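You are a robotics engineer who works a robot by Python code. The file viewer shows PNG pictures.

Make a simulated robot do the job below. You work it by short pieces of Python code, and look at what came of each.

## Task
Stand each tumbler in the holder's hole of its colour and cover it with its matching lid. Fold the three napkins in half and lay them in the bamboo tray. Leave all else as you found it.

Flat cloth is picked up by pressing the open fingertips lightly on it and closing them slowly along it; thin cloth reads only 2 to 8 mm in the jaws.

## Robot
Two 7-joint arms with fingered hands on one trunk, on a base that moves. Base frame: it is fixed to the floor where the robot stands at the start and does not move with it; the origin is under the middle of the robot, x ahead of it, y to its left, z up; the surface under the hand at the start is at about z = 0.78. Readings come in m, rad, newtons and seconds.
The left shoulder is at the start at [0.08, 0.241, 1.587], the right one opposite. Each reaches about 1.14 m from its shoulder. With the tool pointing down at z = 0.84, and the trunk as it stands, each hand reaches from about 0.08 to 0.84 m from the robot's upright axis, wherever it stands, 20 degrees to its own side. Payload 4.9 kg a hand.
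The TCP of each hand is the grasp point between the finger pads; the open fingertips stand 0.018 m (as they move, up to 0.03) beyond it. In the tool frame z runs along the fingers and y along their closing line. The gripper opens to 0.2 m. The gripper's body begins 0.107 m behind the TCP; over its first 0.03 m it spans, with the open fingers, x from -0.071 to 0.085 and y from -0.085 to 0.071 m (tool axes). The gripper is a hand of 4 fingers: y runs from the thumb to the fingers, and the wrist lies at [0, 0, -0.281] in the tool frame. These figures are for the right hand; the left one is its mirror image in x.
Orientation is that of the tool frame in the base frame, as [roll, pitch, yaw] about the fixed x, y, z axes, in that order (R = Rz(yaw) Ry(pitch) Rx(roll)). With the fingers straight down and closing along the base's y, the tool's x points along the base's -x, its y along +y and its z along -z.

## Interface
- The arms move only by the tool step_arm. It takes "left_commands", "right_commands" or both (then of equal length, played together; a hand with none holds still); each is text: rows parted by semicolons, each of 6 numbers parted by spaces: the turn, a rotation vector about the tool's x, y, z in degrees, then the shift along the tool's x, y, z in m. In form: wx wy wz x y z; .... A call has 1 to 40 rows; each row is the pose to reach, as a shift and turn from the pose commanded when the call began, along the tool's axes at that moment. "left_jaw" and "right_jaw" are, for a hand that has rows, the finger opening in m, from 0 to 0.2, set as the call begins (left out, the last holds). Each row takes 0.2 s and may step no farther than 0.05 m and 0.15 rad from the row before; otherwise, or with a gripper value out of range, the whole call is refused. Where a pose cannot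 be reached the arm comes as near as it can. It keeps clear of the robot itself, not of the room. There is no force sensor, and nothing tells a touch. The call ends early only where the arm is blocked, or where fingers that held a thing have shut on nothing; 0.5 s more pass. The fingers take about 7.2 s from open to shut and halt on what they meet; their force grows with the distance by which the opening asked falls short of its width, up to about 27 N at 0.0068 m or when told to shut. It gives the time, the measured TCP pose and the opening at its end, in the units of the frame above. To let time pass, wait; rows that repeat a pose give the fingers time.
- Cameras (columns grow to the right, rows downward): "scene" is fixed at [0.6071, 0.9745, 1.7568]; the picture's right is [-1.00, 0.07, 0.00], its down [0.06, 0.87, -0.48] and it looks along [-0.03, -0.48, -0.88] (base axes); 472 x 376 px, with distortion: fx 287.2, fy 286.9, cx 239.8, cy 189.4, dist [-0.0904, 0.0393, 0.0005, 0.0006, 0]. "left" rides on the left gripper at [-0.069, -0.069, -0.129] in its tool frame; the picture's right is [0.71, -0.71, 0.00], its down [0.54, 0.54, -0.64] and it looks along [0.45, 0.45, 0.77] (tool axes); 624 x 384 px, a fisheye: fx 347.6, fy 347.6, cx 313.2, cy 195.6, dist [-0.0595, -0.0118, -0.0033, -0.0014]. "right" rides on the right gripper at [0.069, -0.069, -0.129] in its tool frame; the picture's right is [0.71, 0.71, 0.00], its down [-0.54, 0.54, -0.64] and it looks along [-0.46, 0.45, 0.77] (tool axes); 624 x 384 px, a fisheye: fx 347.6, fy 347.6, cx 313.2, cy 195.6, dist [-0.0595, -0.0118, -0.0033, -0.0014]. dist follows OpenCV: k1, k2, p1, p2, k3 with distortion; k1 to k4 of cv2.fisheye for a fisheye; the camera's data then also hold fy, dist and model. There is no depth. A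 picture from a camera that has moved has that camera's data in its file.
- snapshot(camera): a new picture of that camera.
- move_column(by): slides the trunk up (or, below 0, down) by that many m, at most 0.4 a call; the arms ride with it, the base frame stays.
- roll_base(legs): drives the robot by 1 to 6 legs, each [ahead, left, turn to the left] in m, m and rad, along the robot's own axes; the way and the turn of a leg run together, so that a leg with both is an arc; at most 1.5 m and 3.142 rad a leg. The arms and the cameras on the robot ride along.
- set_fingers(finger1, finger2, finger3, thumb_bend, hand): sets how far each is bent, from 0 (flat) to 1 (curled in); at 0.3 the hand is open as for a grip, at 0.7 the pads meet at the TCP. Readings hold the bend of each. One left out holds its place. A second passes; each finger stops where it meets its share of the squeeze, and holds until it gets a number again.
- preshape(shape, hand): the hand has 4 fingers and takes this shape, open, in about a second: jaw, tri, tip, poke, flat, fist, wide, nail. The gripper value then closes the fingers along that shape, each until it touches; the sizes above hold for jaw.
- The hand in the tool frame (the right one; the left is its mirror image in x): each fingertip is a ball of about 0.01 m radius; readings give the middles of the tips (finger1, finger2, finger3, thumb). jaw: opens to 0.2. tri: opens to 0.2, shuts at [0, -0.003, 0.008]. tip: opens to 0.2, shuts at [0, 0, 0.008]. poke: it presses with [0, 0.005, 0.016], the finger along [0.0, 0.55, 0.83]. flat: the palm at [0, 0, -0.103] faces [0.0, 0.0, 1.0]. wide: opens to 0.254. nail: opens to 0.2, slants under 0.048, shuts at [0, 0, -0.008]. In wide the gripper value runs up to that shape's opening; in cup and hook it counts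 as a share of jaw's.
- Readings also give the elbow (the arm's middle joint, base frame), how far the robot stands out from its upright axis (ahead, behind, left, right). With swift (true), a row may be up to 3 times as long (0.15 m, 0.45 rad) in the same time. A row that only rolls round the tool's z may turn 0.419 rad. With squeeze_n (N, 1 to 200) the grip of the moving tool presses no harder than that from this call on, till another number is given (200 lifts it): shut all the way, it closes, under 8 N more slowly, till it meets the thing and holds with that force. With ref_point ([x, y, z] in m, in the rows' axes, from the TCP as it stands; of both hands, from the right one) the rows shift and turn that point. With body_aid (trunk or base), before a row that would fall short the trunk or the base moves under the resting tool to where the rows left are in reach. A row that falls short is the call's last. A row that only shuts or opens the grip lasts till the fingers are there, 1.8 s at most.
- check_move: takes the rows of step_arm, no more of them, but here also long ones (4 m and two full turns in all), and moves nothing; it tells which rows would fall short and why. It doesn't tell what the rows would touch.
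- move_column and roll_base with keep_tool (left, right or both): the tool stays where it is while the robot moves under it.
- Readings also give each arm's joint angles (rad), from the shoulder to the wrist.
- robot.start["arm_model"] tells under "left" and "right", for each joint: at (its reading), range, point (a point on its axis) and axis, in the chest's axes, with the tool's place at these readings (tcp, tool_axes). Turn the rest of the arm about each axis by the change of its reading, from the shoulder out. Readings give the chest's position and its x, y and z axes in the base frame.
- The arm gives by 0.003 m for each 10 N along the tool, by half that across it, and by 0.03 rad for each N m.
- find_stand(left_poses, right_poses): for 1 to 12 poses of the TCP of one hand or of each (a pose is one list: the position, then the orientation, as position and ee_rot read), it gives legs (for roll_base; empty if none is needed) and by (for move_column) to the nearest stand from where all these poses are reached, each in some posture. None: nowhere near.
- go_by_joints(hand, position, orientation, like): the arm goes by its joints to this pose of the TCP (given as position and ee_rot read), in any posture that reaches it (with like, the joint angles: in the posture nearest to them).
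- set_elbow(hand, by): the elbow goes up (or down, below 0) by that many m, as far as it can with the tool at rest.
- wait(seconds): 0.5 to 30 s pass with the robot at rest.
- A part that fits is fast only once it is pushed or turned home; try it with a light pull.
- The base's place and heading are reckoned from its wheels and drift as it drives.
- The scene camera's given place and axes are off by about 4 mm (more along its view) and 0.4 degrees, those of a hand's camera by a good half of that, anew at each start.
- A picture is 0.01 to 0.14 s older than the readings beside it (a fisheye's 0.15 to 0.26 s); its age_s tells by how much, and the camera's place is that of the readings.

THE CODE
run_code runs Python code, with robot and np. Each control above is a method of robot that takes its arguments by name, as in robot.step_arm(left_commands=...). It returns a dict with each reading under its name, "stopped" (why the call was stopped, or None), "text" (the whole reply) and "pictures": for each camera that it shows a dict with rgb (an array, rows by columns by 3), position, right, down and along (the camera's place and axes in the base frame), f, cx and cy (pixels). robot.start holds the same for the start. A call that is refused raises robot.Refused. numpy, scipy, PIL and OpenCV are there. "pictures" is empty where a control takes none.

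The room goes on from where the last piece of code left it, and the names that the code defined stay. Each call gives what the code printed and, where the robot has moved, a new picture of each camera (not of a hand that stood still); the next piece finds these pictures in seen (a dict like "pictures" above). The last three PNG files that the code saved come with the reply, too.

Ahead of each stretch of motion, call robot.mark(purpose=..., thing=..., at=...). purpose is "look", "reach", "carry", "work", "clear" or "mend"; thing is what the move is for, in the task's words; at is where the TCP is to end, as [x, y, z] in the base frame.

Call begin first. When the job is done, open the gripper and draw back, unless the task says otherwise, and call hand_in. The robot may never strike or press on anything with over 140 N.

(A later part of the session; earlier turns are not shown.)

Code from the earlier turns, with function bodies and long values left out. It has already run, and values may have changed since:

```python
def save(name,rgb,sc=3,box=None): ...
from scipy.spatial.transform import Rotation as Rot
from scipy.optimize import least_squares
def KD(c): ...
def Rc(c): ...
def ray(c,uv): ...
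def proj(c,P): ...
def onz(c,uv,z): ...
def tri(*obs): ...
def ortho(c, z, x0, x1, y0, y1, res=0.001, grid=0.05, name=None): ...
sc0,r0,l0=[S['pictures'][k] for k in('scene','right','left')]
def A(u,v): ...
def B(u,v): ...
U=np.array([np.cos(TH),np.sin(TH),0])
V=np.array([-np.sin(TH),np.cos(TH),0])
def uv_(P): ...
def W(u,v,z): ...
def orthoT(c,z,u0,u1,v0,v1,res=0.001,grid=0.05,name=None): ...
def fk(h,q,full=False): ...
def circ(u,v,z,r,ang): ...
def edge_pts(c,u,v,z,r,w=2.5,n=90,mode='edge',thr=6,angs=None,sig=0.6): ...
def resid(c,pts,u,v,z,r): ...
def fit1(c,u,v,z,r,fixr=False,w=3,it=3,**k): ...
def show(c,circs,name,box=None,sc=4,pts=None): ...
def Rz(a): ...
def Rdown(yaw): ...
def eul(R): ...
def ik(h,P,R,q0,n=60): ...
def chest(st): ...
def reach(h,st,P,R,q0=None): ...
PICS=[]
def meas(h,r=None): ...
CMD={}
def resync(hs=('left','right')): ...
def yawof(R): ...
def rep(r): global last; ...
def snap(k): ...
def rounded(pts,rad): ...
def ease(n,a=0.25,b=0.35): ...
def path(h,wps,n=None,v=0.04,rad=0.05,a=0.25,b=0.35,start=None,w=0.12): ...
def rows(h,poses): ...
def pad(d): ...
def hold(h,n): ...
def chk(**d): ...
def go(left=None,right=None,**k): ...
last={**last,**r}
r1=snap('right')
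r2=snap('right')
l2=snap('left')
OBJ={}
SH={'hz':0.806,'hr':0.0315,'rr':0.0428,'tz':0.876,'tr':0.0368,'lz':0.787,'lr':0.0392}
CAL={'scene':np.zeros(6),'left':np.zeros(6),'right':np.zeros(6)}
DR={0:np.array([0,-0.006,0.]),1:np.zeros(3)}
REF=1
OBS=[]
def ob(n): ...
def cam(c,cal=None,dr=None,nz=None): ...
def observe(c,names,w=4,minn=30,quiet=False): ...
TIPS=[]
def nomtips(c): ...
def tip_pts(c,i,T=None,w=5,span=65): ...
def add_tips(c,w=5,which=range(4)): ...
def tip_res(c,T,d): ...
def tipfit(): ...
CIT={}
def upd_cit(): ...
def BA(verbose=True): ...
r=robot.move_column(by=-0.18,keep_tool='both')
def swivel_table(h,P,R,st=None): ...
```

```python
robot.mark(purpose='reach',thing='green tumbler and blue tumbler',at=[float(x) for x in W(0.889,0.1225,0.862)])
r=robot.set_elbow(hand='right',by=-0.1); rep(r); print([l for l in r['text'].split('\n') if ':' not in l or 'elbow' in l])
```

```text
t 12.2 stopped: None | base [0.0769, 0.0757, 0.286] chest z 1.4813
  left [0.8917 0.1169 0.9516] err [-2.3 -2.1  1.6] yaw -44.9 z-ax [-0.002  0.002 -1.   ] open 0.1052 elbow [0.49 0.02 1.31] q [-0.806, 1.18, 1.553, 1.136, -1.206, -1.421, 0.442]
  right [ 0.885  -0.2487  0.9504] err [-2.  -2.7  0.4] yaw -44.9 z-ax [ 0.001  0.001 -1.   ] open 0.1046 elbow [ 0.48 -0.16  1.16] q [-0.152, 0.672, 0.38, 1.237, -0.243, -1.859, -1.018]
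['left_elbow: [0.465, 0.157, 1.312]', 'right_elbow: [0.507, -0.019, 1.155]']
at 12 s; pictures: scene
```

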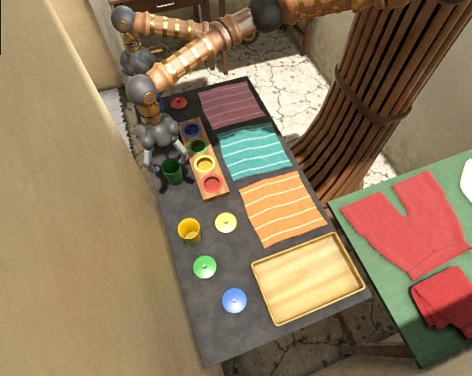

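```python
def toW(h,q):
    c=np.array(last['chest position']); Rb=np.array(last['chest axes']).T; P,R,pts,_=fk(h,q,True); return c+Rb@P,Rb@R,c+pts@Rb.T
def dev(h,qa,qb):
    for t in np.linspace(0,1,7):
        P,R,pts=toW(h,np.array(qa)*(1-t)+np.array(qb)*t); print('  ',np.round(uv_(P),3),np.round(uv_(R[:,2]),2),'wrist',np.round(uv_(pts[5]),3),'elbow',np.round(uv_(pts[3]),2))
dev('right',last['right_joint angles'],[0.45,0.75,-0.7,1.24,0.46,-1.82,-0.58])
print(); dev('left',last['left_joint angles'],[0.12,0.8,-0.7,1.13,0.5,-1.76,1.3])
print(); dev('left',[-0.45,0.74,0.42,1.13,-0.28,-1.81,0.85],[0.12,0.8,-0.7,1.13,0.5,-1.76,1.3])
```

```text
[ 0.882 -0.25   0.954] [ 0.  0. -1.] wrist [ 0.88  -0.25   1.234] elbow [ 0.48 -0.17  1.15]
   [ 0.904 -0.248  0.977] [ 0.06  0.   -1.  ] wrist [ 0.888 -0.248  1.257] elbow [ 0.49 -0.19  1.16]
   [ 0.917 -0.245  0.992] [ 0.09  0.   -1.  ] wrist [ 0.893 -0.245  1.272] elbow [ 0.49 -0.22  1.16]
   [ 0.922 -0.243  0.999] [ 0.1  0.  -1. ] wrist [ 0.894 -0.243  1.278] elbow [ 0.49 -0.24  1.17]
   [ 0.919 -0.242  0.996] [ 0.09 -0.   -1.  ] wrist [ 0.894 -0.241  1.275] elbow [ 0.49 -0.27  1.17]
   [ 0.907 -0.243  0.983] [ 0.06 -0.   -1.  ] wrist [ 0.89  -0.242  1.263] elbow [ 0.49 -0.29  1.17]
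   [ 0.886 -0.247  0.963] [ 0.01 -0.01 -1.  ] wrist [ 0.883 -0.245  1.243] elbow [ 0.48 -0.32  1.17]

   [0.889 0.115 0.955] [ 0.  0. -1.] wrist [0.888 0.114 1.236] elbow [0.49 0.01 1.31]
   [0.989 0.175 1.055] [ 0.23  0.01 -0.97] wrist [0.925 0.172 1.328] elbow [0.53 0.06 1.3 ]
   [1.045 0.195 1.135] [ 0.38  0.01 -0.92] wrist [0.938 0.192 1.395] elbow [0.55 0.12 1.28]
   [1.063 0.18  1.169] [ 0.44 -0.01 -0.9 ] wrist [0.94  0.182 1.421] elbow [0.55 0.17 1.27]
   [1.045 0.146 1.144] [ 0.4  -0.03 -0.92] wrist [0.934 0.155 1.401] elbow [0.55 0.21 1.25]
   [0.989 0.116 1.066] [ 0.25 -0.04 -0.97] wrist [0.919 0.127 1.337] elbow [0.54 0.26 1.22]
   [0.889 0.105 0.957] [ 0.   -0.01 -1.  ] wrist [0.888 0.108 1.238] elbow [0.52 0.3  1.19]

   [0.891 0.114 0.956] [ 0. -0. -1.] wrist [0.89  0.116 1.237] elbow [0.48 0.16 1.18]
   [0.912 0.105 0.98 ] [ 0.06 -0.02 -1.  ] wrist [0.896 0.111 1.26 ] elbow [0.49 0.18 1.18]
   [0.924 0.098 0.995] [ 0.09 -0.03 -1.  ] wrist [0.9   0.107 1.275] elbow [0.5  0.2  1.19]
   [0.928 0.093 1.   ] [ 0.1  -0.04 -0.99] wrist [0.9   0.103 1.28 ] elbow [0.51 0.22 1.19]
   [0.923 0.092 0.996] [ 0.09 -0.03 -1.  ] wrist [0.898 0.102 1.275] elbow [0.52 0.25 1.19]
   [0.91  0.095 0.981] [ 0.06 -0.03 -1.  ] wrist [0.895 0.103 1.261] elbow [0.52 0.27 1.19]
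   [0.889 0.105 0.957] [ 0.   -0.01 -1.  ] wrist [0.888 0.108 1.238] elbow [0.52 0.3  1.19]
at 12 s; pictures: none, as the robot has not moved
```

```python
r=robot.set_elbow(hand='left',by=-0.16); rep(r)
resync()
g=ob('rim_green'); b=ob('rim_blue')
pl=path('left',[((g[0],g[1],0.915),-45),((g[0],g[1],0.862),-45)],n=7,rad=0.02)
pr=path('right',[((b[0],b[1],0.915),-45),((b[0],b[1],0.862),-45)],n=7,rad=0.02)
c=chk(left=pl,right=pr)
if 'every row is in reach' in c['text']:
    r=go(left=pl,right=pr); r3=snap('right'); l3=snap('left')
```

```text
t 14.8 stopped: None | base [0.0769, 0.0757, 0.286] chest z 1.4801
  left [0.8918 0.1179 0.9512] err [-2.2 -1.1  1.2] yaw -44.9 z-ax [-0.004  0.006 -1.   ] open 0.1052 elbow [0.48 0.17 1.17] q [-0.424, 0.728, 0.36, 1.136, -0.25, -1.822, 0.881]
  right [ 0.8852 -0.247   0.9513] err [-1.8 -1.   1.3] yaw -44.9 z-ax [ 0.001  0.004 -1.   ] open 0.1046 elbow [ 0.48 -0.16  1.15] q [-0.154, 0.672, 0.384, 1.241, -0.241, -1.861, -1.021]
check: every row is in reach
left fingertips at the last pose, as now bent (base frame): [[0.872, 0.342, 0.854], [0.847, 0.427, 0.854], [0.763, 0.402, 0.853], [0.788, 0.317, 0.854]]
right fingertips at the last pose, as now bent (base frame): [[0.857, 0.052, 0.853], [0.941, 0.077, 0.853], [0.966, -0.008, 0.854], [0.882, -0.033, 0.854]]
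t 16.4 stopped: None | base [0.0769, 0.0757, 0.286] chest z 1.4801
  left [0.8892 0.1219 0.8619] err [ 0.4 -0.6 -0.1] yaw -44.9 z-ax [ 0.004  0.001 -1.   ] open 0.1052 elbow [0.47 0.18 1.16] q [-0.405, 0.691, 0.368, 0.979, -0.234, -1.627, 0.895]
  right [ 0.8792 -0.241   0.8615] err [ 0.  -0.9 -0.5] yaw -45.4 z-ax [-0.004 -0.004 -1.   ] open 0.1046 elbow [ 0.47 -0.17  1.14] q [-0.148, 0.628, 0.38, 1.093, -0.225, -1.681, -0.977]
at 16 s; pictures: scene, right, left
```

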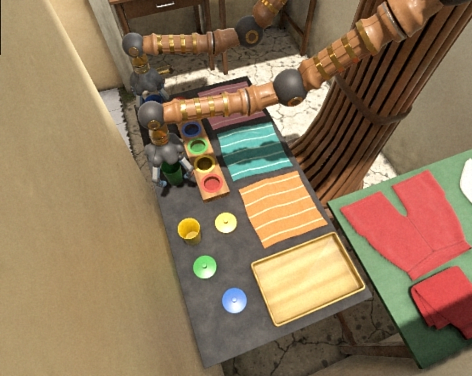

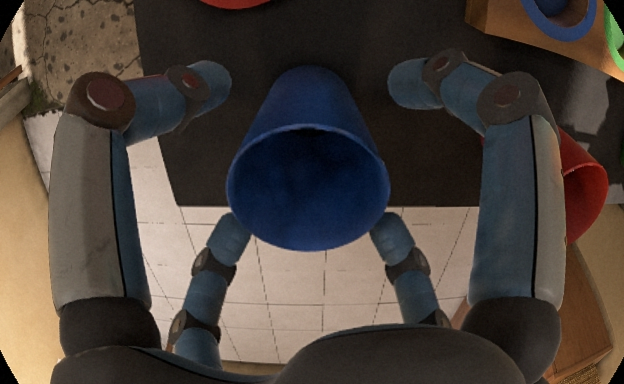

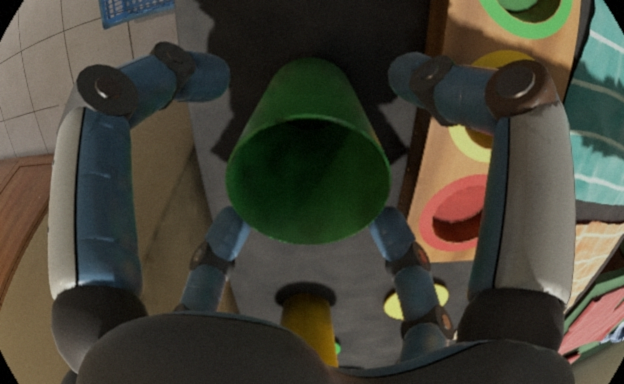

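```python
observe(r3,['rim_blue'],w=4); observe(l3,['rim_green','ring_red','hole_red','lid_yellow','ring_green','hole_green'],w=4,minn=25); BA()
for h,k in(('left','green'),('right','blue')): print(k,(ob('rim_'+k)[:2]-uv_(meas(h)[0])[:2])*1000)
show(cam(r3),[ob(n) for n in OBJ],'a.png',sc=2); show(cam(l3),[ob(n) for n in OBJ],'b.png',sc=2)
```

```text
right rim_blue [ 0.8778 -0.2416  0.8772  0.0352] 79 d [-1.4 -1.5  0.  -1.2] 
left rim_green [0.8888 0.1217 0.8772 0.0345] 87 d [ 0.  -0.8  0.  -1.8] 
left ring_red [0.7647 0.2024 0.8098 0.0416] 55 d [ 1.6 -2.2  0.  -0.7] 
left hole_red [0.7649 0.2018 0.8098 0.0307] 57 d [ 1.8 -2.9  0.  -0.5] 
left lid_yellow [0.7663 0.3641 0.7863 0.0389] 57 d [ 0.9 -3.6  0.  -0.3] 
left ring_green [0.7625 0.0149 0.8098 0.0419] 33 d [ 0.6  0.   0.  -0.5] 
left hole_green [0.7629 0.0144 0.8098 0.0313] 28 d [ 1.  -0.4  0.   0.2] 
cost 125.1 {'scene': [1.5, 6.0, 0.9, 4.1, 4.2, -2.7], 'left': [3.2, 1.9, 1.8, -5.4, 1.8, 0.4], 'right': [0.7, 1.4, 1.2, 2.4, 3.3, 2.8]} {0: [-2.8, 1.3, -6.6], 1: [0.0, 0.0, 0.0]}
  hole_blue [ 0.7611 -0.0801] [0.8 0.7];  hole_green [0.7614 0.0148] [0.7 0.5];  hole_yellow [0.762  0.1103] [0.7 0.6];  hole_red [0.7628 0.2054] [0.7 0.7];  rim_blue [ 0.8801 -0.2409] [0.7 0.7];  rim_red [ 0.892  -0.0835] [50. 50.];  rim_green [0.8891 0.1234] [0.6 0.6];  rim_yellow [0.8942 0.3818] [0.8 1.2];  lid_blue [0.8304 0.6305] [1.1 1.7];  lid_red [ 0.7707 -0.2799] [1.2 1.1];  lid_green [0.8857 0.4953] [1.  1.3];  lid_yellow [0.7648 0.3689] [0.8 1.1];
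{'hz': (0.808, 1.2), 'hr': (0.0313, 0.1), 'rr': (0.0425, 0.1), 'tz': (0.8755, 1.0), 'tr': (0.0362, 0.1), 'lz': (0.785, 1.2), 'lr': (0.0394, 0.2), 'tipr': (0.0106, 0.2)}
green [-0.1117  1.4475]
blue [0.8554 0.0731]
at 16 s; pictures: a.png, b.png
```

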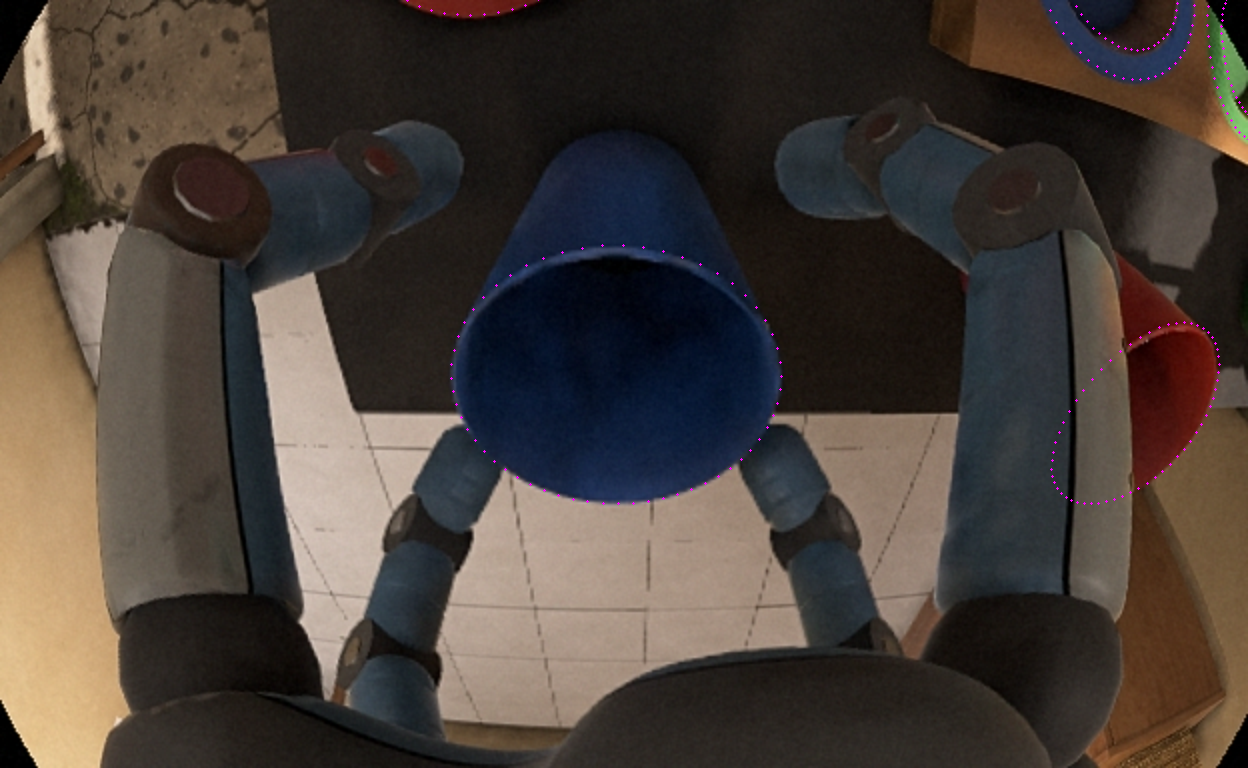

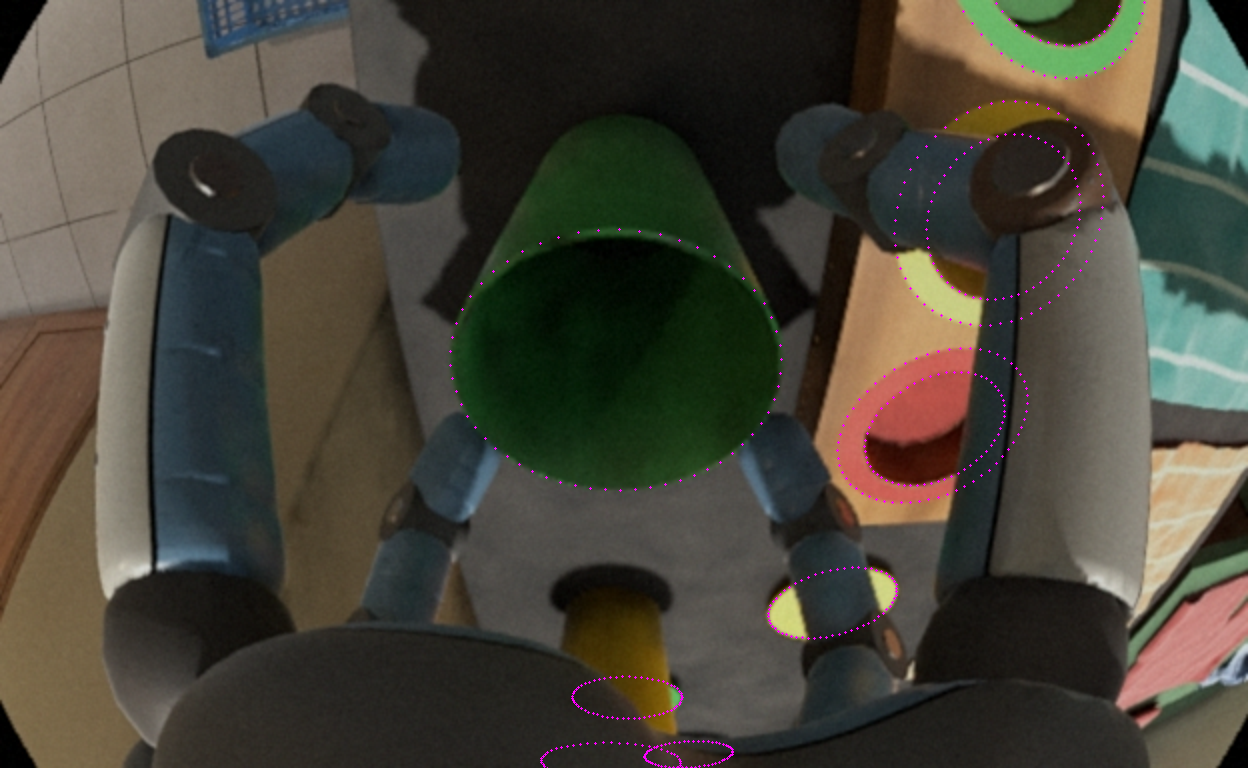

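```python
r=go(left=hold('left',1),right=hold('right',1),left_jaw=0.0,right_jaw=0.0,squeeze_n=8)
print(last['left_fingertips'],last['right_fingertips']); print([l for l in r['text'].split('\n') if ':' not in l])
```

```text
t 18.8 stopped: None | base [0.0769, 0.0757, 0.286] chest z 1.4801
  left [0.8892 0.1218 0.8619] err [ 0.4 -0.6 -0.1] yaw -44.9 z-ax [ 0.005 -0.    -1.   ] open 0.0628 elbow [0.47 0.18 1.16] q [-0.405, 0.691, 0.368, 0.981, -0.234, -1.627, 0.894]
  right [ 0.8793 -0.2409  0.8615] err [ 0.  -0.8 -0.5] yaw -45.4 z-ax [-0.004 -0.004 -1.   ] open 0.0599 elbow [ 0.47 -0.17  1.14] q [-0.148, 0.627, 0.38, 1.094, -0.225, -1.681, -0.977]
[[-0.0408, -0.0003, 0.0087], [0.0, 0.0412, 0.0084], [0.0399, -0.0009, 0.0083], [-0.0002, -0.0407, 0.0078]] [[0.0408, -0.0004, 0.0083], [0.0002, 0.0422, 0.0082], [-0.0411, 0.0, 0.0069], [0.0003, -0.0372, 0.0076]]
[]
at 19 s; pictures: scene, right, left
```

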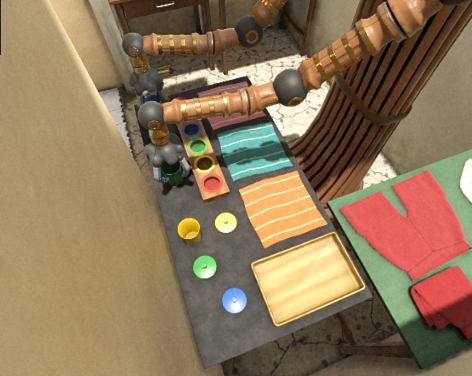

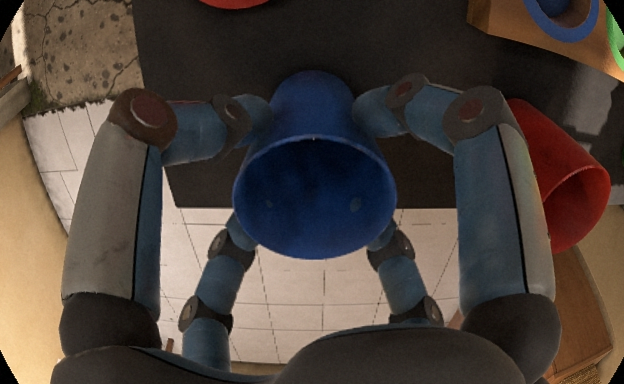

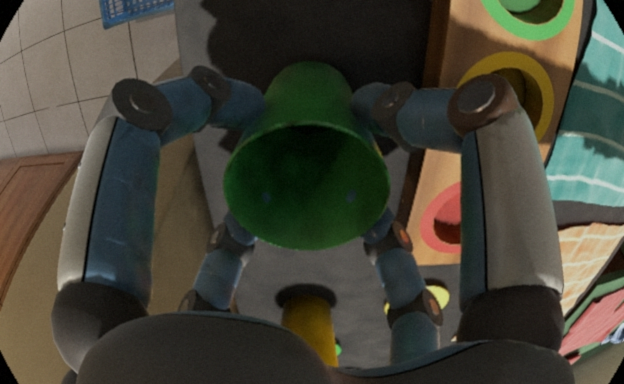

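```python
hg=ob('hole_green')
robot.mark(purpose='carry',thing='green tumbler',at=[float(x) for x in W(hg[0],hg[1],0.867)])
p0=uv_(CMD['left'][0])
pl=path('left',[((p0[0],p0[1],0.922),-45),((hg[0],hg[1],0.922),-45),((hg[0],hg[1],0.902),-45)],n=12,rad=0.035)
c=chk(left=pl)
if 'every row is in reach' in c['text']:
    r=go(left=pl); l4=snap('left'); s4=snap('scene'); save('a.png',l4['rgb'],4,(160,0,460,280))
```

```text
check: every row is in reach
left fingertips at the last pose, as now bent (base frame): [[0.762, 0.213, 0.894], [0.745, 0.269, 0.893], [0.69, 0.252, 0.893], [0.707, 0.197, 0.893]]
t 21.5 stopped: None | base [0.0769, 0.0757, 0.286] chest z 1.4801
  left [0.7614 0.0145 0.9021] err [-0.  -0.3  0.1] yaw -44.9 z-ax [ 0.004  0.001 -1.   ] open 0.0628 elbow [0.37 0.15 1.1 ] q [-0.679, 0.476, 0.354, 1.429, -0.171, -1.868, 1.103]
  right [ 0.8793 -0.2411  0.8615] err [ 0.1 -1.  -0.5] yaw -45.4 z-ax [-0.004 -0.004 -1.   ] open 0.0595 elbow [ 0.47 -0.17  1.14] q [-0.147, 0.628, 0.38, 1.089, -0.225, -1.679, -0.977]
at 22 s; pictures: scene, left, a.png
```

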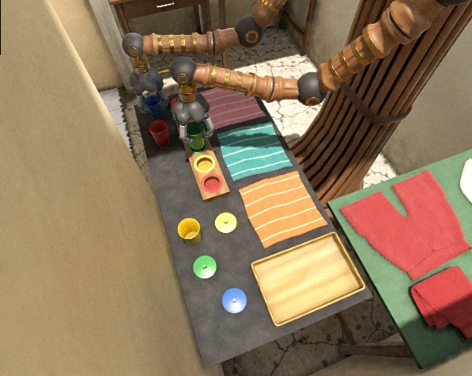

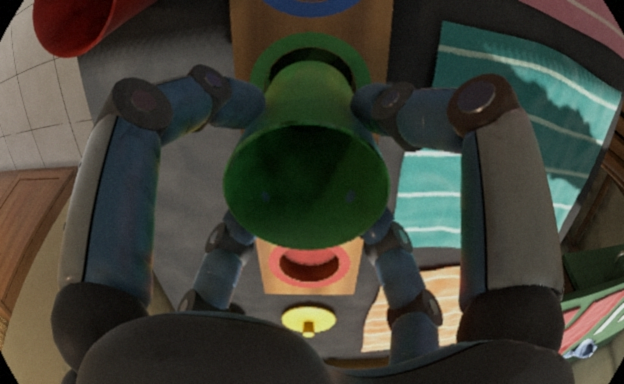

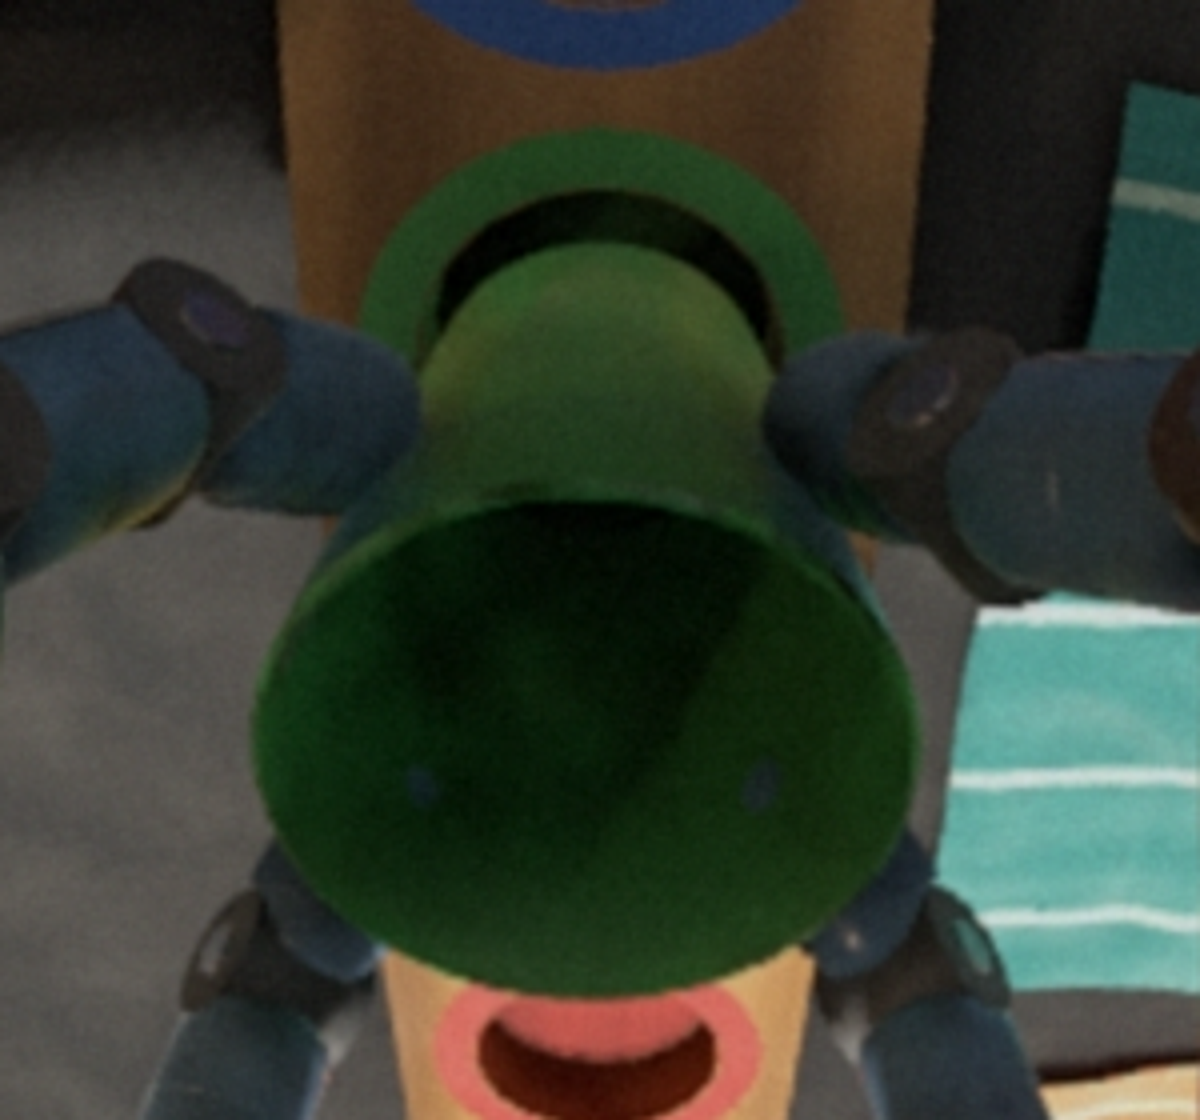

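```python
observe(l4,['ring_green','hole_green','hole_red','ring_red','lid_yellow'],w=3,minn=25); BA()
# hole floor height from the oblique pictures
for c,k in((r0,'green'),(r0,'yellow'),(r1,'yellow'),(r1,'red'),(r1,'green'),(l2,'red')):
    cc=cam(c); o=ob('hole_'+k); d=o[:2]-uv_(cc['position'])[:2]; a0=np.arctan2(d[1],d[0])
    pts=edge_pts(cc,o[0],o[1],0.784,o[3],w=3,angs=a0+np.linspace(-0.7,0.7,20))
    z=least_squares(lambda z:resid(cc,pts,o[0],o[1],z[0],o[3])*1000,[0.784],loss='cauchy',f_scale=0.5,x_scale=0.001).x; print('floor',k,z,len(pts))
def foot(c,u,v,z,r=None,w=4):
    cc=cam(c); d=uv_(cc['position'])[:2]-np.array([u,v]); a0=np.arctan2(d[1],d[0])
    x,pts,n=fit1(cc,u,v,z,r or 0.027,fixr=r is not None,w=w,angs=a0+np.linspace(-1.0,1.0,30),thr=3); return x,len(pts)
for c,k in((l2,'green'),(l3,'green'),(r2,'blue'),(r3,'blue')):
    o=ob('rim_'+k); print('foot',k,foot(c,o[0],o[1],0.779),o[:2])
t=uv_(meas('left')[0])
print('foot now',foot(l4,t[0],t[1],0.819),foot(l4,t[0],t[1],0.819,0.027),'rim',fit1(cam(l4),t[0],t[1],SH['tz']+0.040,SH['tr'],w=4)[0],'hole',ob('hole_green'))
```

```text
left ring_green [0.7615 0.0146 0.808  0.0425] 45 d [ 0.1 -0.2  0.  -0. ] 
left hole_green [0.7613 0.0131 0.808  0.03  ] 57 d [-0.1 -1.7  0.  -1.2] 
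left hole_red [0.7631 0.2034 0.808  0.0307] 69 d [ 0.3 -2.   0.  -0.5] 
left ring_red [0.7632 0.204  0.808  0.0423] 67 d [ 0.4 -1.4  0.  -0.2] 
left lid_yellow [0.7656 0.3669 0.785  0.0397] 86 d [ 0.7 -2.1  0.   0.3] 
cost 144.9 {'scene': [1.4, 7.3, 0.8, 4.6, 4.0, -2.4], 'left': [3.0, 2.0, 1.7, -4.7, 2.1, 0.2], 'right': [0.8, 1.5, 1.3, 2.7, 2.9, 2.9]} {0: [-3.3, 1.1, -6.6], 1: [0.0, 0.0, 0.0]}
  hole_blue [ 0.7612 -0.0804] [0.7 0.6];  hole_green [0.7614 0.0147] [0.5 0.4];  hole_yellow [0.7621 0.1103] [0.5 0.5];  hole_red [0.7629 0.2055] [0.5 0.6];  rim_blue [ 0.8803 -0.2409] [0.7 0.7];  rim_red [ 0.892  -0.0835] [50. 50.];  rim_green [0.8893 0.1234] [0.5 0.6];  rim_yellow [0.8944 0.382 ] [0.7 1.1];  lid_blue [0.8306 0.6308] [1.1 1.6];  lid_red [ 0.7707 -0.2805] [1.  0.9];  lid_green [0.886  0.4956] [0.9 1.2];  lid_yellow [0.7649 0.3692] [0.7 1. ];
{'hz': (0.8072, 0.9), 'hr': (0.0312, 0.1), 'rr': (0.0425, 0.1), 'tz': (0.8748, 0.8), 'tr': (0.0362, 0.1), 'lz': (0.7842, 1.0), 'lr': (0.0395, 0.1), 'tipr': (0.0106, 0.2)}
floor green [0.7838] 20
floor yellow [0.783] 20
floor yellow [0.783] 20
floor red [0.7834] 20
floor green [0.7847] 20
floor red [0.7835] 20
foot green (array([0.8893, 0.1227, 0.779 , 0.0278]), 30) [0.8893 0.1234]
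foot green (array([0.8895, 0.1221, 0.779 , 0.0277]), 30) [0.8893 0.1234]
foot blue (array([ 0.8798, -0.2411,  0.779 ,  0.0282]), 30) [ 0.8803 -0.2409]
foot blue (array([ 0.8794, -0.2411,  0.779 ,  0.0274]), 30) [ 0.8803 -0.2409]
foot now (array([0.7616, 0.0175, 0.819 , 0.0284]), 30) (array([0.7616, 0.0159, 0.819 , 0.027 ]), 30) rim [0.7621 0.0193 0.9148 0.0371] hole [0.7614 0.0147 0.8072 0.0312]
at 22 s; pictures: none, as the robot has not moved
```

```python
hg=ob('hole_green')
pl=path('left',[((hg[0],hg[1]-0.0012,0.893),-45),((hg[0],hg[1]-0.0012,0.865),-45)],n=6,rad=0.005,b=0.6)
r=go(left=pl)
if not r['stopped'] and abs(meas('left')[0][2]-0.865)<0.003:
    robot.mark(purpose='clear',thing='green tumbler',at=[float(x) for x in W(hg[0],hg[1],0.93)])
    r=go(left=hold('left',1),left_jaw=0.1,squeeze_n=8)
l5=snap('left'); t=uv_(meas('left')[0]); print(fit1(cam(l5),t[0],t[1],SH['tz']+0.005,SH['tr'],w=4)[0])
```

```text
t 22.9 stopped: None | base [0.0769, 0.0757, 0.286] chest z 1.4803
  left [0.7612 0.013  0.8686] err [-0.1 -0.5  3.6] yaw -45.0 z-ax [ 0.005  0.    -1.   ] open 0.0635 elbow [0.37 0.15 1.1 ] q [-0.675, 0.464, 0.354, 1.363, -0.162, -1.791, 1.112]
  right [ 0.8785 -0.241   0.8618] err [-0.7 -0.9 -0.2] yaw -45.4 z-ax [-0.003 -0.003 -1.   ] open 0.0591 elbow [ 0.47 -0.17  1.14] q [-0.147, 0.63, 0.38, 1.087, -0.225, -1.677, -0.977]
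[0.7616 0.0189 0.8798 0.0374]
at 23 s; pictures: scene, left
```

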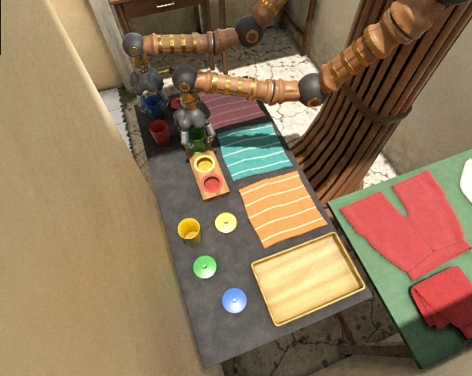

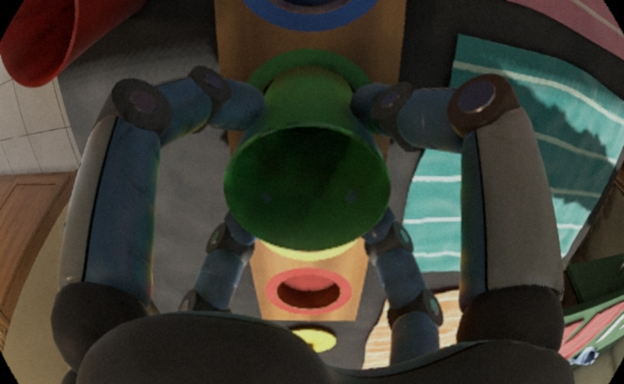

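```python
robot.mark(purpose='clear',thing='green tumbler',at=[float(x) for x in W(hg[0],hg[1],0.935)])
r=go(left=[(W(hg[0],hg[1]-0.0012,0.868),Rdown(-45))]*5,left_jaw=0.1,squeeze_n=8)
l5=snap('left'); t=uv_(meas('left')[0])
def fitz(c,u,v,z,r,w=4,**k):
    cc=cam(c)
    for i in range(3):
        pts=edge_pts(cc,u,v,z,r,w=max(1.5,w-i),**k)
        u,v,z=least_squares(lambda x:resid(cc,pts,x[0],x[1],x[2],r)*1000,[u,v,z],loss='cauchy',f_scale=0.3,x_scale=0.001).x
    return np.array([u,v,z,r]),pts
for c,z in((l3,0.875),(l4,0.917),(l5,0.882)):
    tt=uv_(c['tcp'][0]); x,pts=fitz(c,tt[0],tt[1]+0.001,z,SH['tr']); print(x,len(pts),'tcp',tt)
show(cam(l5),[x],'a.png',(160,0,460,280),4,pts)
```

```text
t 24.3 stopped: None | base [0.0769, 0.0757, 0.286] chest z 1.4801
  left [0.7619 0.0133 0.8676] err [ 0.5 -0.2 -0.4] yaw -44.9 z-ax [ 0.004  0.001 -1.   ] open 0.0996 elbow [0.37 0.15 1.1 ] q [-0.675, 0.464, 0.354, 1.365, -0.162, -1.791, 1.112]
  right [ 0.8792 -0.2412  0.8615] err [-0.  -1.1 -0.5] yaw -45.4 z-ax [-0.004 -0.004 -1.   ] open 0.0591 elbow [ 0.47 -0.17  1.14] q [-0.147, 0.628, 0.38, 1.089, -0.225, -1.679, -0.977]
[0.8894 0.1258 0.8725 0.0362] 88 tcp [0.8888 0.1222 0.8619]
[0.762  0.0169 0.9177 0.0362] 78 tcp [0.7611 0.0149 0.9021]
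[0.7619 0.0158 0.8839 0.0362] 73 tcp [0.7619 0.0133 0.8676]
at 24 s; pictures: scene, left, a.png
```

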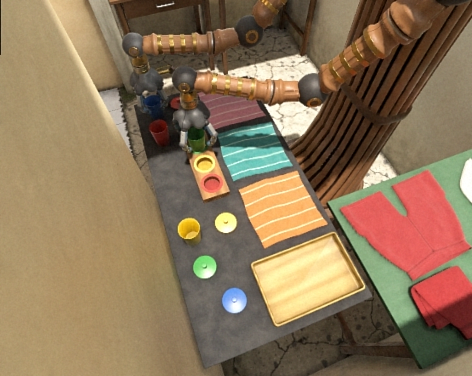

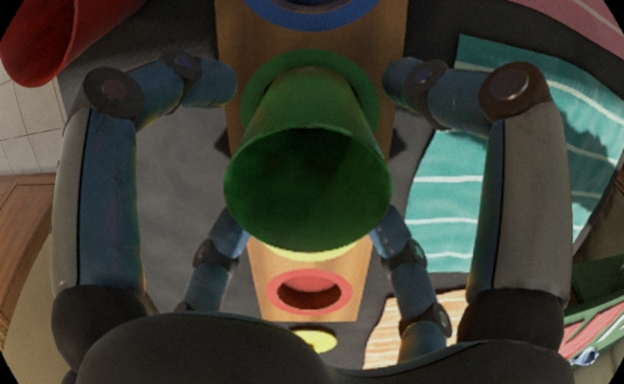

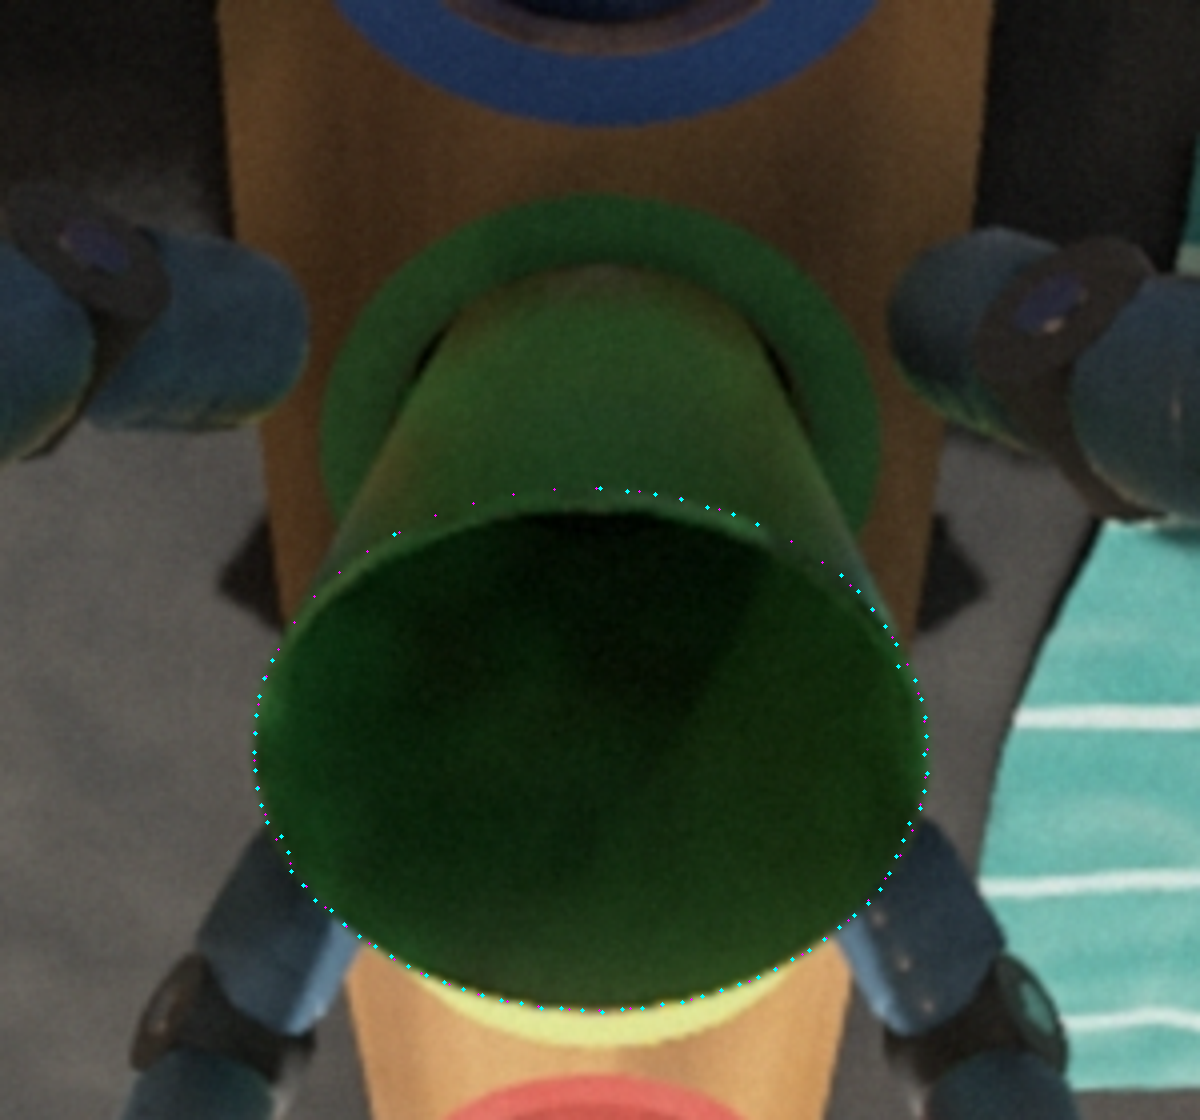

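```python
OBJ['top_green']=[0.7619,0.0155,'sz','tr']; SH['sz']=0.883
r=go(left=path('left',[((hg[0],hg[1],0.945),-45)],n=4,b=0.2))
tab=swivel_table('left',W(0.84,0.34,0.96),Rdown(-45))
for q,el in tab: print(np.round(q,2),np.round(el,2))
qb=min(tab,key=lambda t:abs(t[0][2]+0.85))[0]
dev('left',last['left_joint angles'],qb)
```

```text
t 25.6 stopped: None | base [0.0769, 0.0757, 0.286] chest z 1.4801
  left [0.7613 0.015  0.9445] err [-0.1  0.2 -0.5] yaw -44.9 z-ax [ 0.005 -0.    -1.   ] open 0.0999 elbow [0.38 0.14 1.11] q [-0.672, 0.501, 0.34, 1.497, -0.178, -1.958, 1.096]
  right [ 0.8793 -0.2412  0.8614] err [ 0.  -1.1 -0.6] yaw -45.4 z-ax [-0.004 -0.004 -1.   ] open 0.0591 elbow [ 0.47 -0.17  1.14] q [-0.147, 0.628, 0.38, 1.089, -0.225, -1.679, -0.977]
[ 0.66  1.6  -2.19  1.42  1.72 -0.96  1.49] [0.55 0.53 1.47]
[ 0.81  1.27 -1.75  1.42  1.29 -1.36  1.47] [0.5  0.56 1.34]
[ 0.8   0.95 -1.34  1.42  0.92 -1.67  1.31] [0.47 0.52 1.23]
[ 0.65  0.72 -0.93  1.42  0.58 -1.85  1.11] [0.45 0.45 1.16]
[ 0.44  0.6  -0.54  1.42  0.32 -1.93  0.93] [0.44 0.38 1.13]
[ 0.2   0.55 -0.16  1.42  0.09 -1.96  0.77] [0.44 0.33 1.12]
[-0.04  0.55  0.2   1.42 -0.11 -1.96  0.63] [0.45 0.28 1.12]
[-0.27  0.6   0.55  1.42 -0.32 -1.93  0.48] [0.45 0.23 1.13]
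[-0.46  0.71  0.9   1.42 -0.56 -1.86  0.31] [0.47 0.18 1.16]
[-0.59  0.88  1.24  1.42 -0.82 -1.73  0.15] [0.49 0.12 1.2 ]
[-0.64  1.09  1.54  1.42 -1.09 -1.53  0.01] [0.52 0.08 1.28]
[-0.62  1.32  1.81  1.42 -1.35 -1.3  -0.07] [0.55 0.07 1.36]
[-0.53  1.53  2.09  1.42 -1.61 -1.06 -0.1 ] [0.58 0.09 1.44]
   [0.758 0.013 0.947] [ 0.01  0.   -1.  ] wrist [0.755 0.012 1.228] elbow [0.38 0.14 1.11]
   [0.805 0.038 0.977] [ 0.07 -0.04 -1.  ] wrist [0.787 0.049 1.257] elbow [0.42 0.17 1.12]
   [0.842 0.077 0.999] [ 0.11 -0.06 -0.99] wrist [0.812 0.094 1.277] elbow [0.45 0.22 1.13]
   [0.866 0.129 1.008] [ 0.12 -0.06 -0.99] wrist [0.832 0.145 1.286] elbow [0.47 0.27 1.14]
   [0.876 0.191 1.005] [ 0.11 -0.04 -0.99] wrist [0.844 0.203 1.284] elbow [0.47 0.33 1.15]
   [0.868 0.263 0.988] [ 0.07 -0.02 -1.  ] wrist [0.848 0.268 1.268] elbow [0.47 0.39 1.15]
   [0.84 0.34 0.96] [ 0. -0. -1.] wrist [0.84  0.34  1.241] elbow [0.45 0.45 1.16]
at 26 s; pictures: scene, left
```

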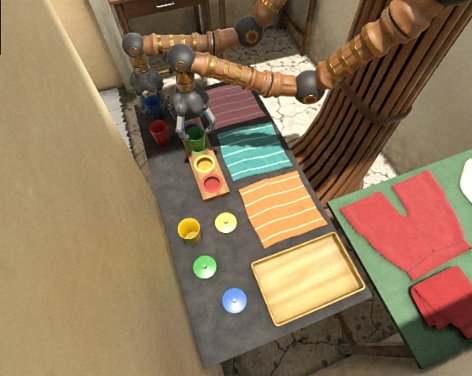

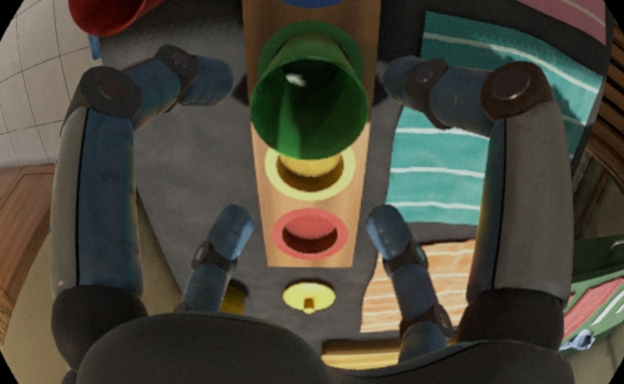

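```python
l6=snap('left')
y=ob('rim_yellow')
robot.mark(purpose='reach',thing='yellow tumbler',at=[float(x) for x in W(y[0],y[1],0.862)])
P=W(0.84,0.34,0.96); R=Rdown(-45)
r=robot.go_by_joints(hand='left',position=[float(x) for x in P],orientation=[float(x) for x in eul(R)],like=[float(x) for x in qb]); CMD['left']=(P,R); rep(r)
l7=snap('left')
observe(l6,['top_green','ring_red','hole_red','ring_yellow','hole_yellow','lid_yellow'],w=3); observe(l7,['rim_yellow','lid_green','lid_blue','lid_yellow'],w=4); BA()
r4=snap('right'); t=uv_(meas('right')[0]); print('blue in hand',fitz(r4,t[0],t[1]+0.002,0.877,SH['tr'])[0],foot(r4,t[0],t[1]+0.002,0.7775,0.0275),t)
```

```text
t 31.2 stopped: None | base [0.0769, 0.0757, 0.286] chest z 1.4812
  left [0.8404 0.3396 0.9601] err [ 0.4 -0.4  0.1] yaw -45.3 z-ax [ 0.004  0.001 -1.   ] open 0.0999 elbow [0.44 0.44 1.15] q [0.634, 0.688, -0.881, 1.449, 0.536, -1.873, 1.089]
  right [ 0.8792 -0.2399  0.8619] err [-0.1  0.3 -0.1] yaw -45.4 z-ax [-0.003 -0.005 -1.   ] open 0.0594 elbow [ 0.47 -0.17  1.14] q [-0.148, 0.628, 0.38, 1.089, -0.225, -1.677, -0.977]
left top_green [0.7619 0.0165 0.883  0.0353] 88 d [ 0.   1.   0.  -0.9] 
left ring_red [0.7632 0.2063 0.8072 0.0425] 90 d [ 0.3  0.7  0.  -0.1] 
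left hole_red [0.7631 0.2054 0.8072 0.0311] 90 d [ 0.3 -0.1  0.  -0.1] 
left ring_yellow [0.7624 0.1108 0.8072 0.0429] 62 d [0.3 0.5 0.  0.4] 
left hole_yellow [0.7624 0.1102 0.8072 0.0316] 59 d [ 0.3 -0.1  0.   0.4] 
left lid_yellow [0.7653 0.3698 0.7842 0.0399] 82 d [0.4 0.6 0.  0.4] 
left rim_yellow [0.8968 0.3802 0.8748 0.0357] 75 d [ 2.3 -1.8  0.  -0.6] 
left lid_green [0.8869 0.4933 0.7842 0.0393] 65 d [ 0.9 -2.3  0.  -0.2] 
left lid_blue [0.8316 0.6299 0.7842 0.0393] 90 d [ 1.1 -0.9  0.  -0.1] 
left lid_yellow [0.7652 0.3661 0.7842 0.0397] 71 d [ 0.3 -3.   0.   0.2] 
cost 174.5 {'scene': [0.8, 4.8, 1.8, 3.8, 4.9, -2.9], 'left': [3.0, 1.6, 1.6, -6.0, 1.3, 0.5], 'right': [0.8, 1.3, 1.3, 2.0, 2.9, 3.0]} {0: [-2.0, 1.5, -7.6], 1: [0.0, 0.0, 0.0]}
  hole_blue [ 0.7616 -0.0806] [0.6 0.5];  hole_green [0.7619 0.0142] [0.4 0.4];  hole_yellow [0.7627 0.1096] [0.4 0.5];  hole_red [0.7636 0.2045] [0.5 0.7];  rim_blue [ 0.8797 -0.241 ] [0.7 0.7];  rim_red [ 0.892  -0.0835] [50. 50.];  rim_green [0.8896 0.1224] [0.5 0.6];  rim_yellow [0.8954 0.3805] [0.6 1. ];  lid_blue [0.8315 0.6295] [0.9 1.5];  lid_red [ 0.7706 -0.2799] [1.  0.9];  lid_green [0.8864 0.4934] [0.8 1.2];  lid_yellow [0.7657 0.3671] [0.6 0.9];  top_green [0.7623 0.0182] [0.5 0.7];
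{'hz': (0.8085, 0.9), 'hr': (0.0311, 0.1), 'rr': (0.0424, 0.1), 'tz': (0.876, 0.8), 'tr': (0.036, 0.1), 'lz': (0.7859, 0.9), 'lr': (0.0393, 0.1), 'tipr': (0.0106, 0.2), 'sz': (0.879, 1.3)}
blue in hand [ 0.883  -0.2375  0.8777  0.036 ] (array([ 0.8805, -0.2345,  0.7775,  0.0275]), 14) [ 0.8792 -0.2399  0.8619]
at 31 s; pictures: scene, left
```

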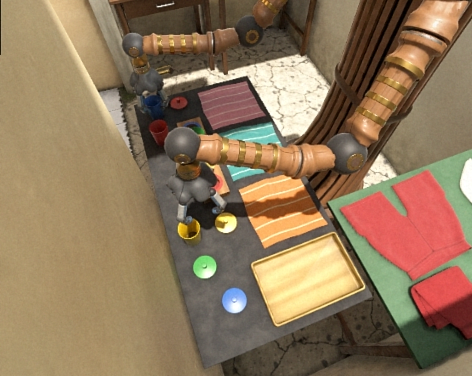

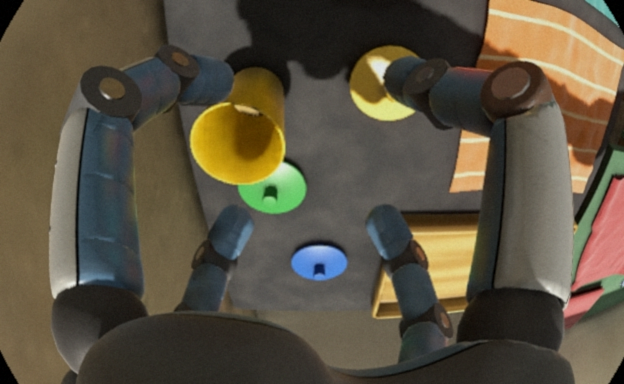

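```python
y=ob('rim_yellow'); hb=ob('hole_blue')
robot.mark(purpose='carry',thing='blue tumbler',at=[float(x) for x in W(hb[0],hb[1],0.868)])
p0=uv_(CMD['right'][0])
pr=path('right',[((p0[0],p0[1],0.922),-45),((hb[0]-0.002,hb[1]-0.003,0.922),-45),((hb[0]-0.002,hb[1]-0.003,0.902),-45)],n=13,rad=0.035)
pl=path('left',[((y[0],y[1],0.935),-45),((y[0],y[1],0.862),-45)],n=13,rad=0.025)
c=chk(left=pl,right=pr)
if 'every row is in reach' in c['text']:
    r=go(left=pl,right=pr); l8=snap('left'); r5=snap('right'); save('a.png',r5['rgb'],4,(160,0,460,280))
```

```text
check: every row is in reach
left fingertips at the last pose, as now bent (base frame): [[0.801, 0.593, 0.854], [0.777, 0.675, 0.854], [0.696, 0.65, 0.854], [0.72, 0.569, 0.854]]
right fingertips at the last pose, as now bent (base frame): [[0.716, 0.158, 0.893], [0.773, 0.176, 0.893], [0.788, 0.119, 0.893], [0.735, 0.106, 0.893]]
t 34.8 stopped: None | base [0.0769, 0.0757, 0.286] chest z 1.4812
  left [0.8951 0.3803 0.8614] err [-0.3 -0.2 -0.6] yaw -45.0 z-ax [-0.003  0.    -1.   ] open 0.0999 elbow [0.48 0.43 1.18] q [0.531, 0.775, -0.859, 1.005, 0.557, -1.571, 0.956]
  right [ 0.7602 -0.0843  0.9014] err [ 0.7 -0.7 -0.6] yaw -45.4 z-ax [-0.003 -0.005 -1.   ] open 0.0597 elbow [ 0.36 -0.12  1.08] q [-0.449, 0.367, 0.337, 1.588, -0.131, -1.93, -0.702]
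at 35 s; pictures: scene, right, left, a.png
```

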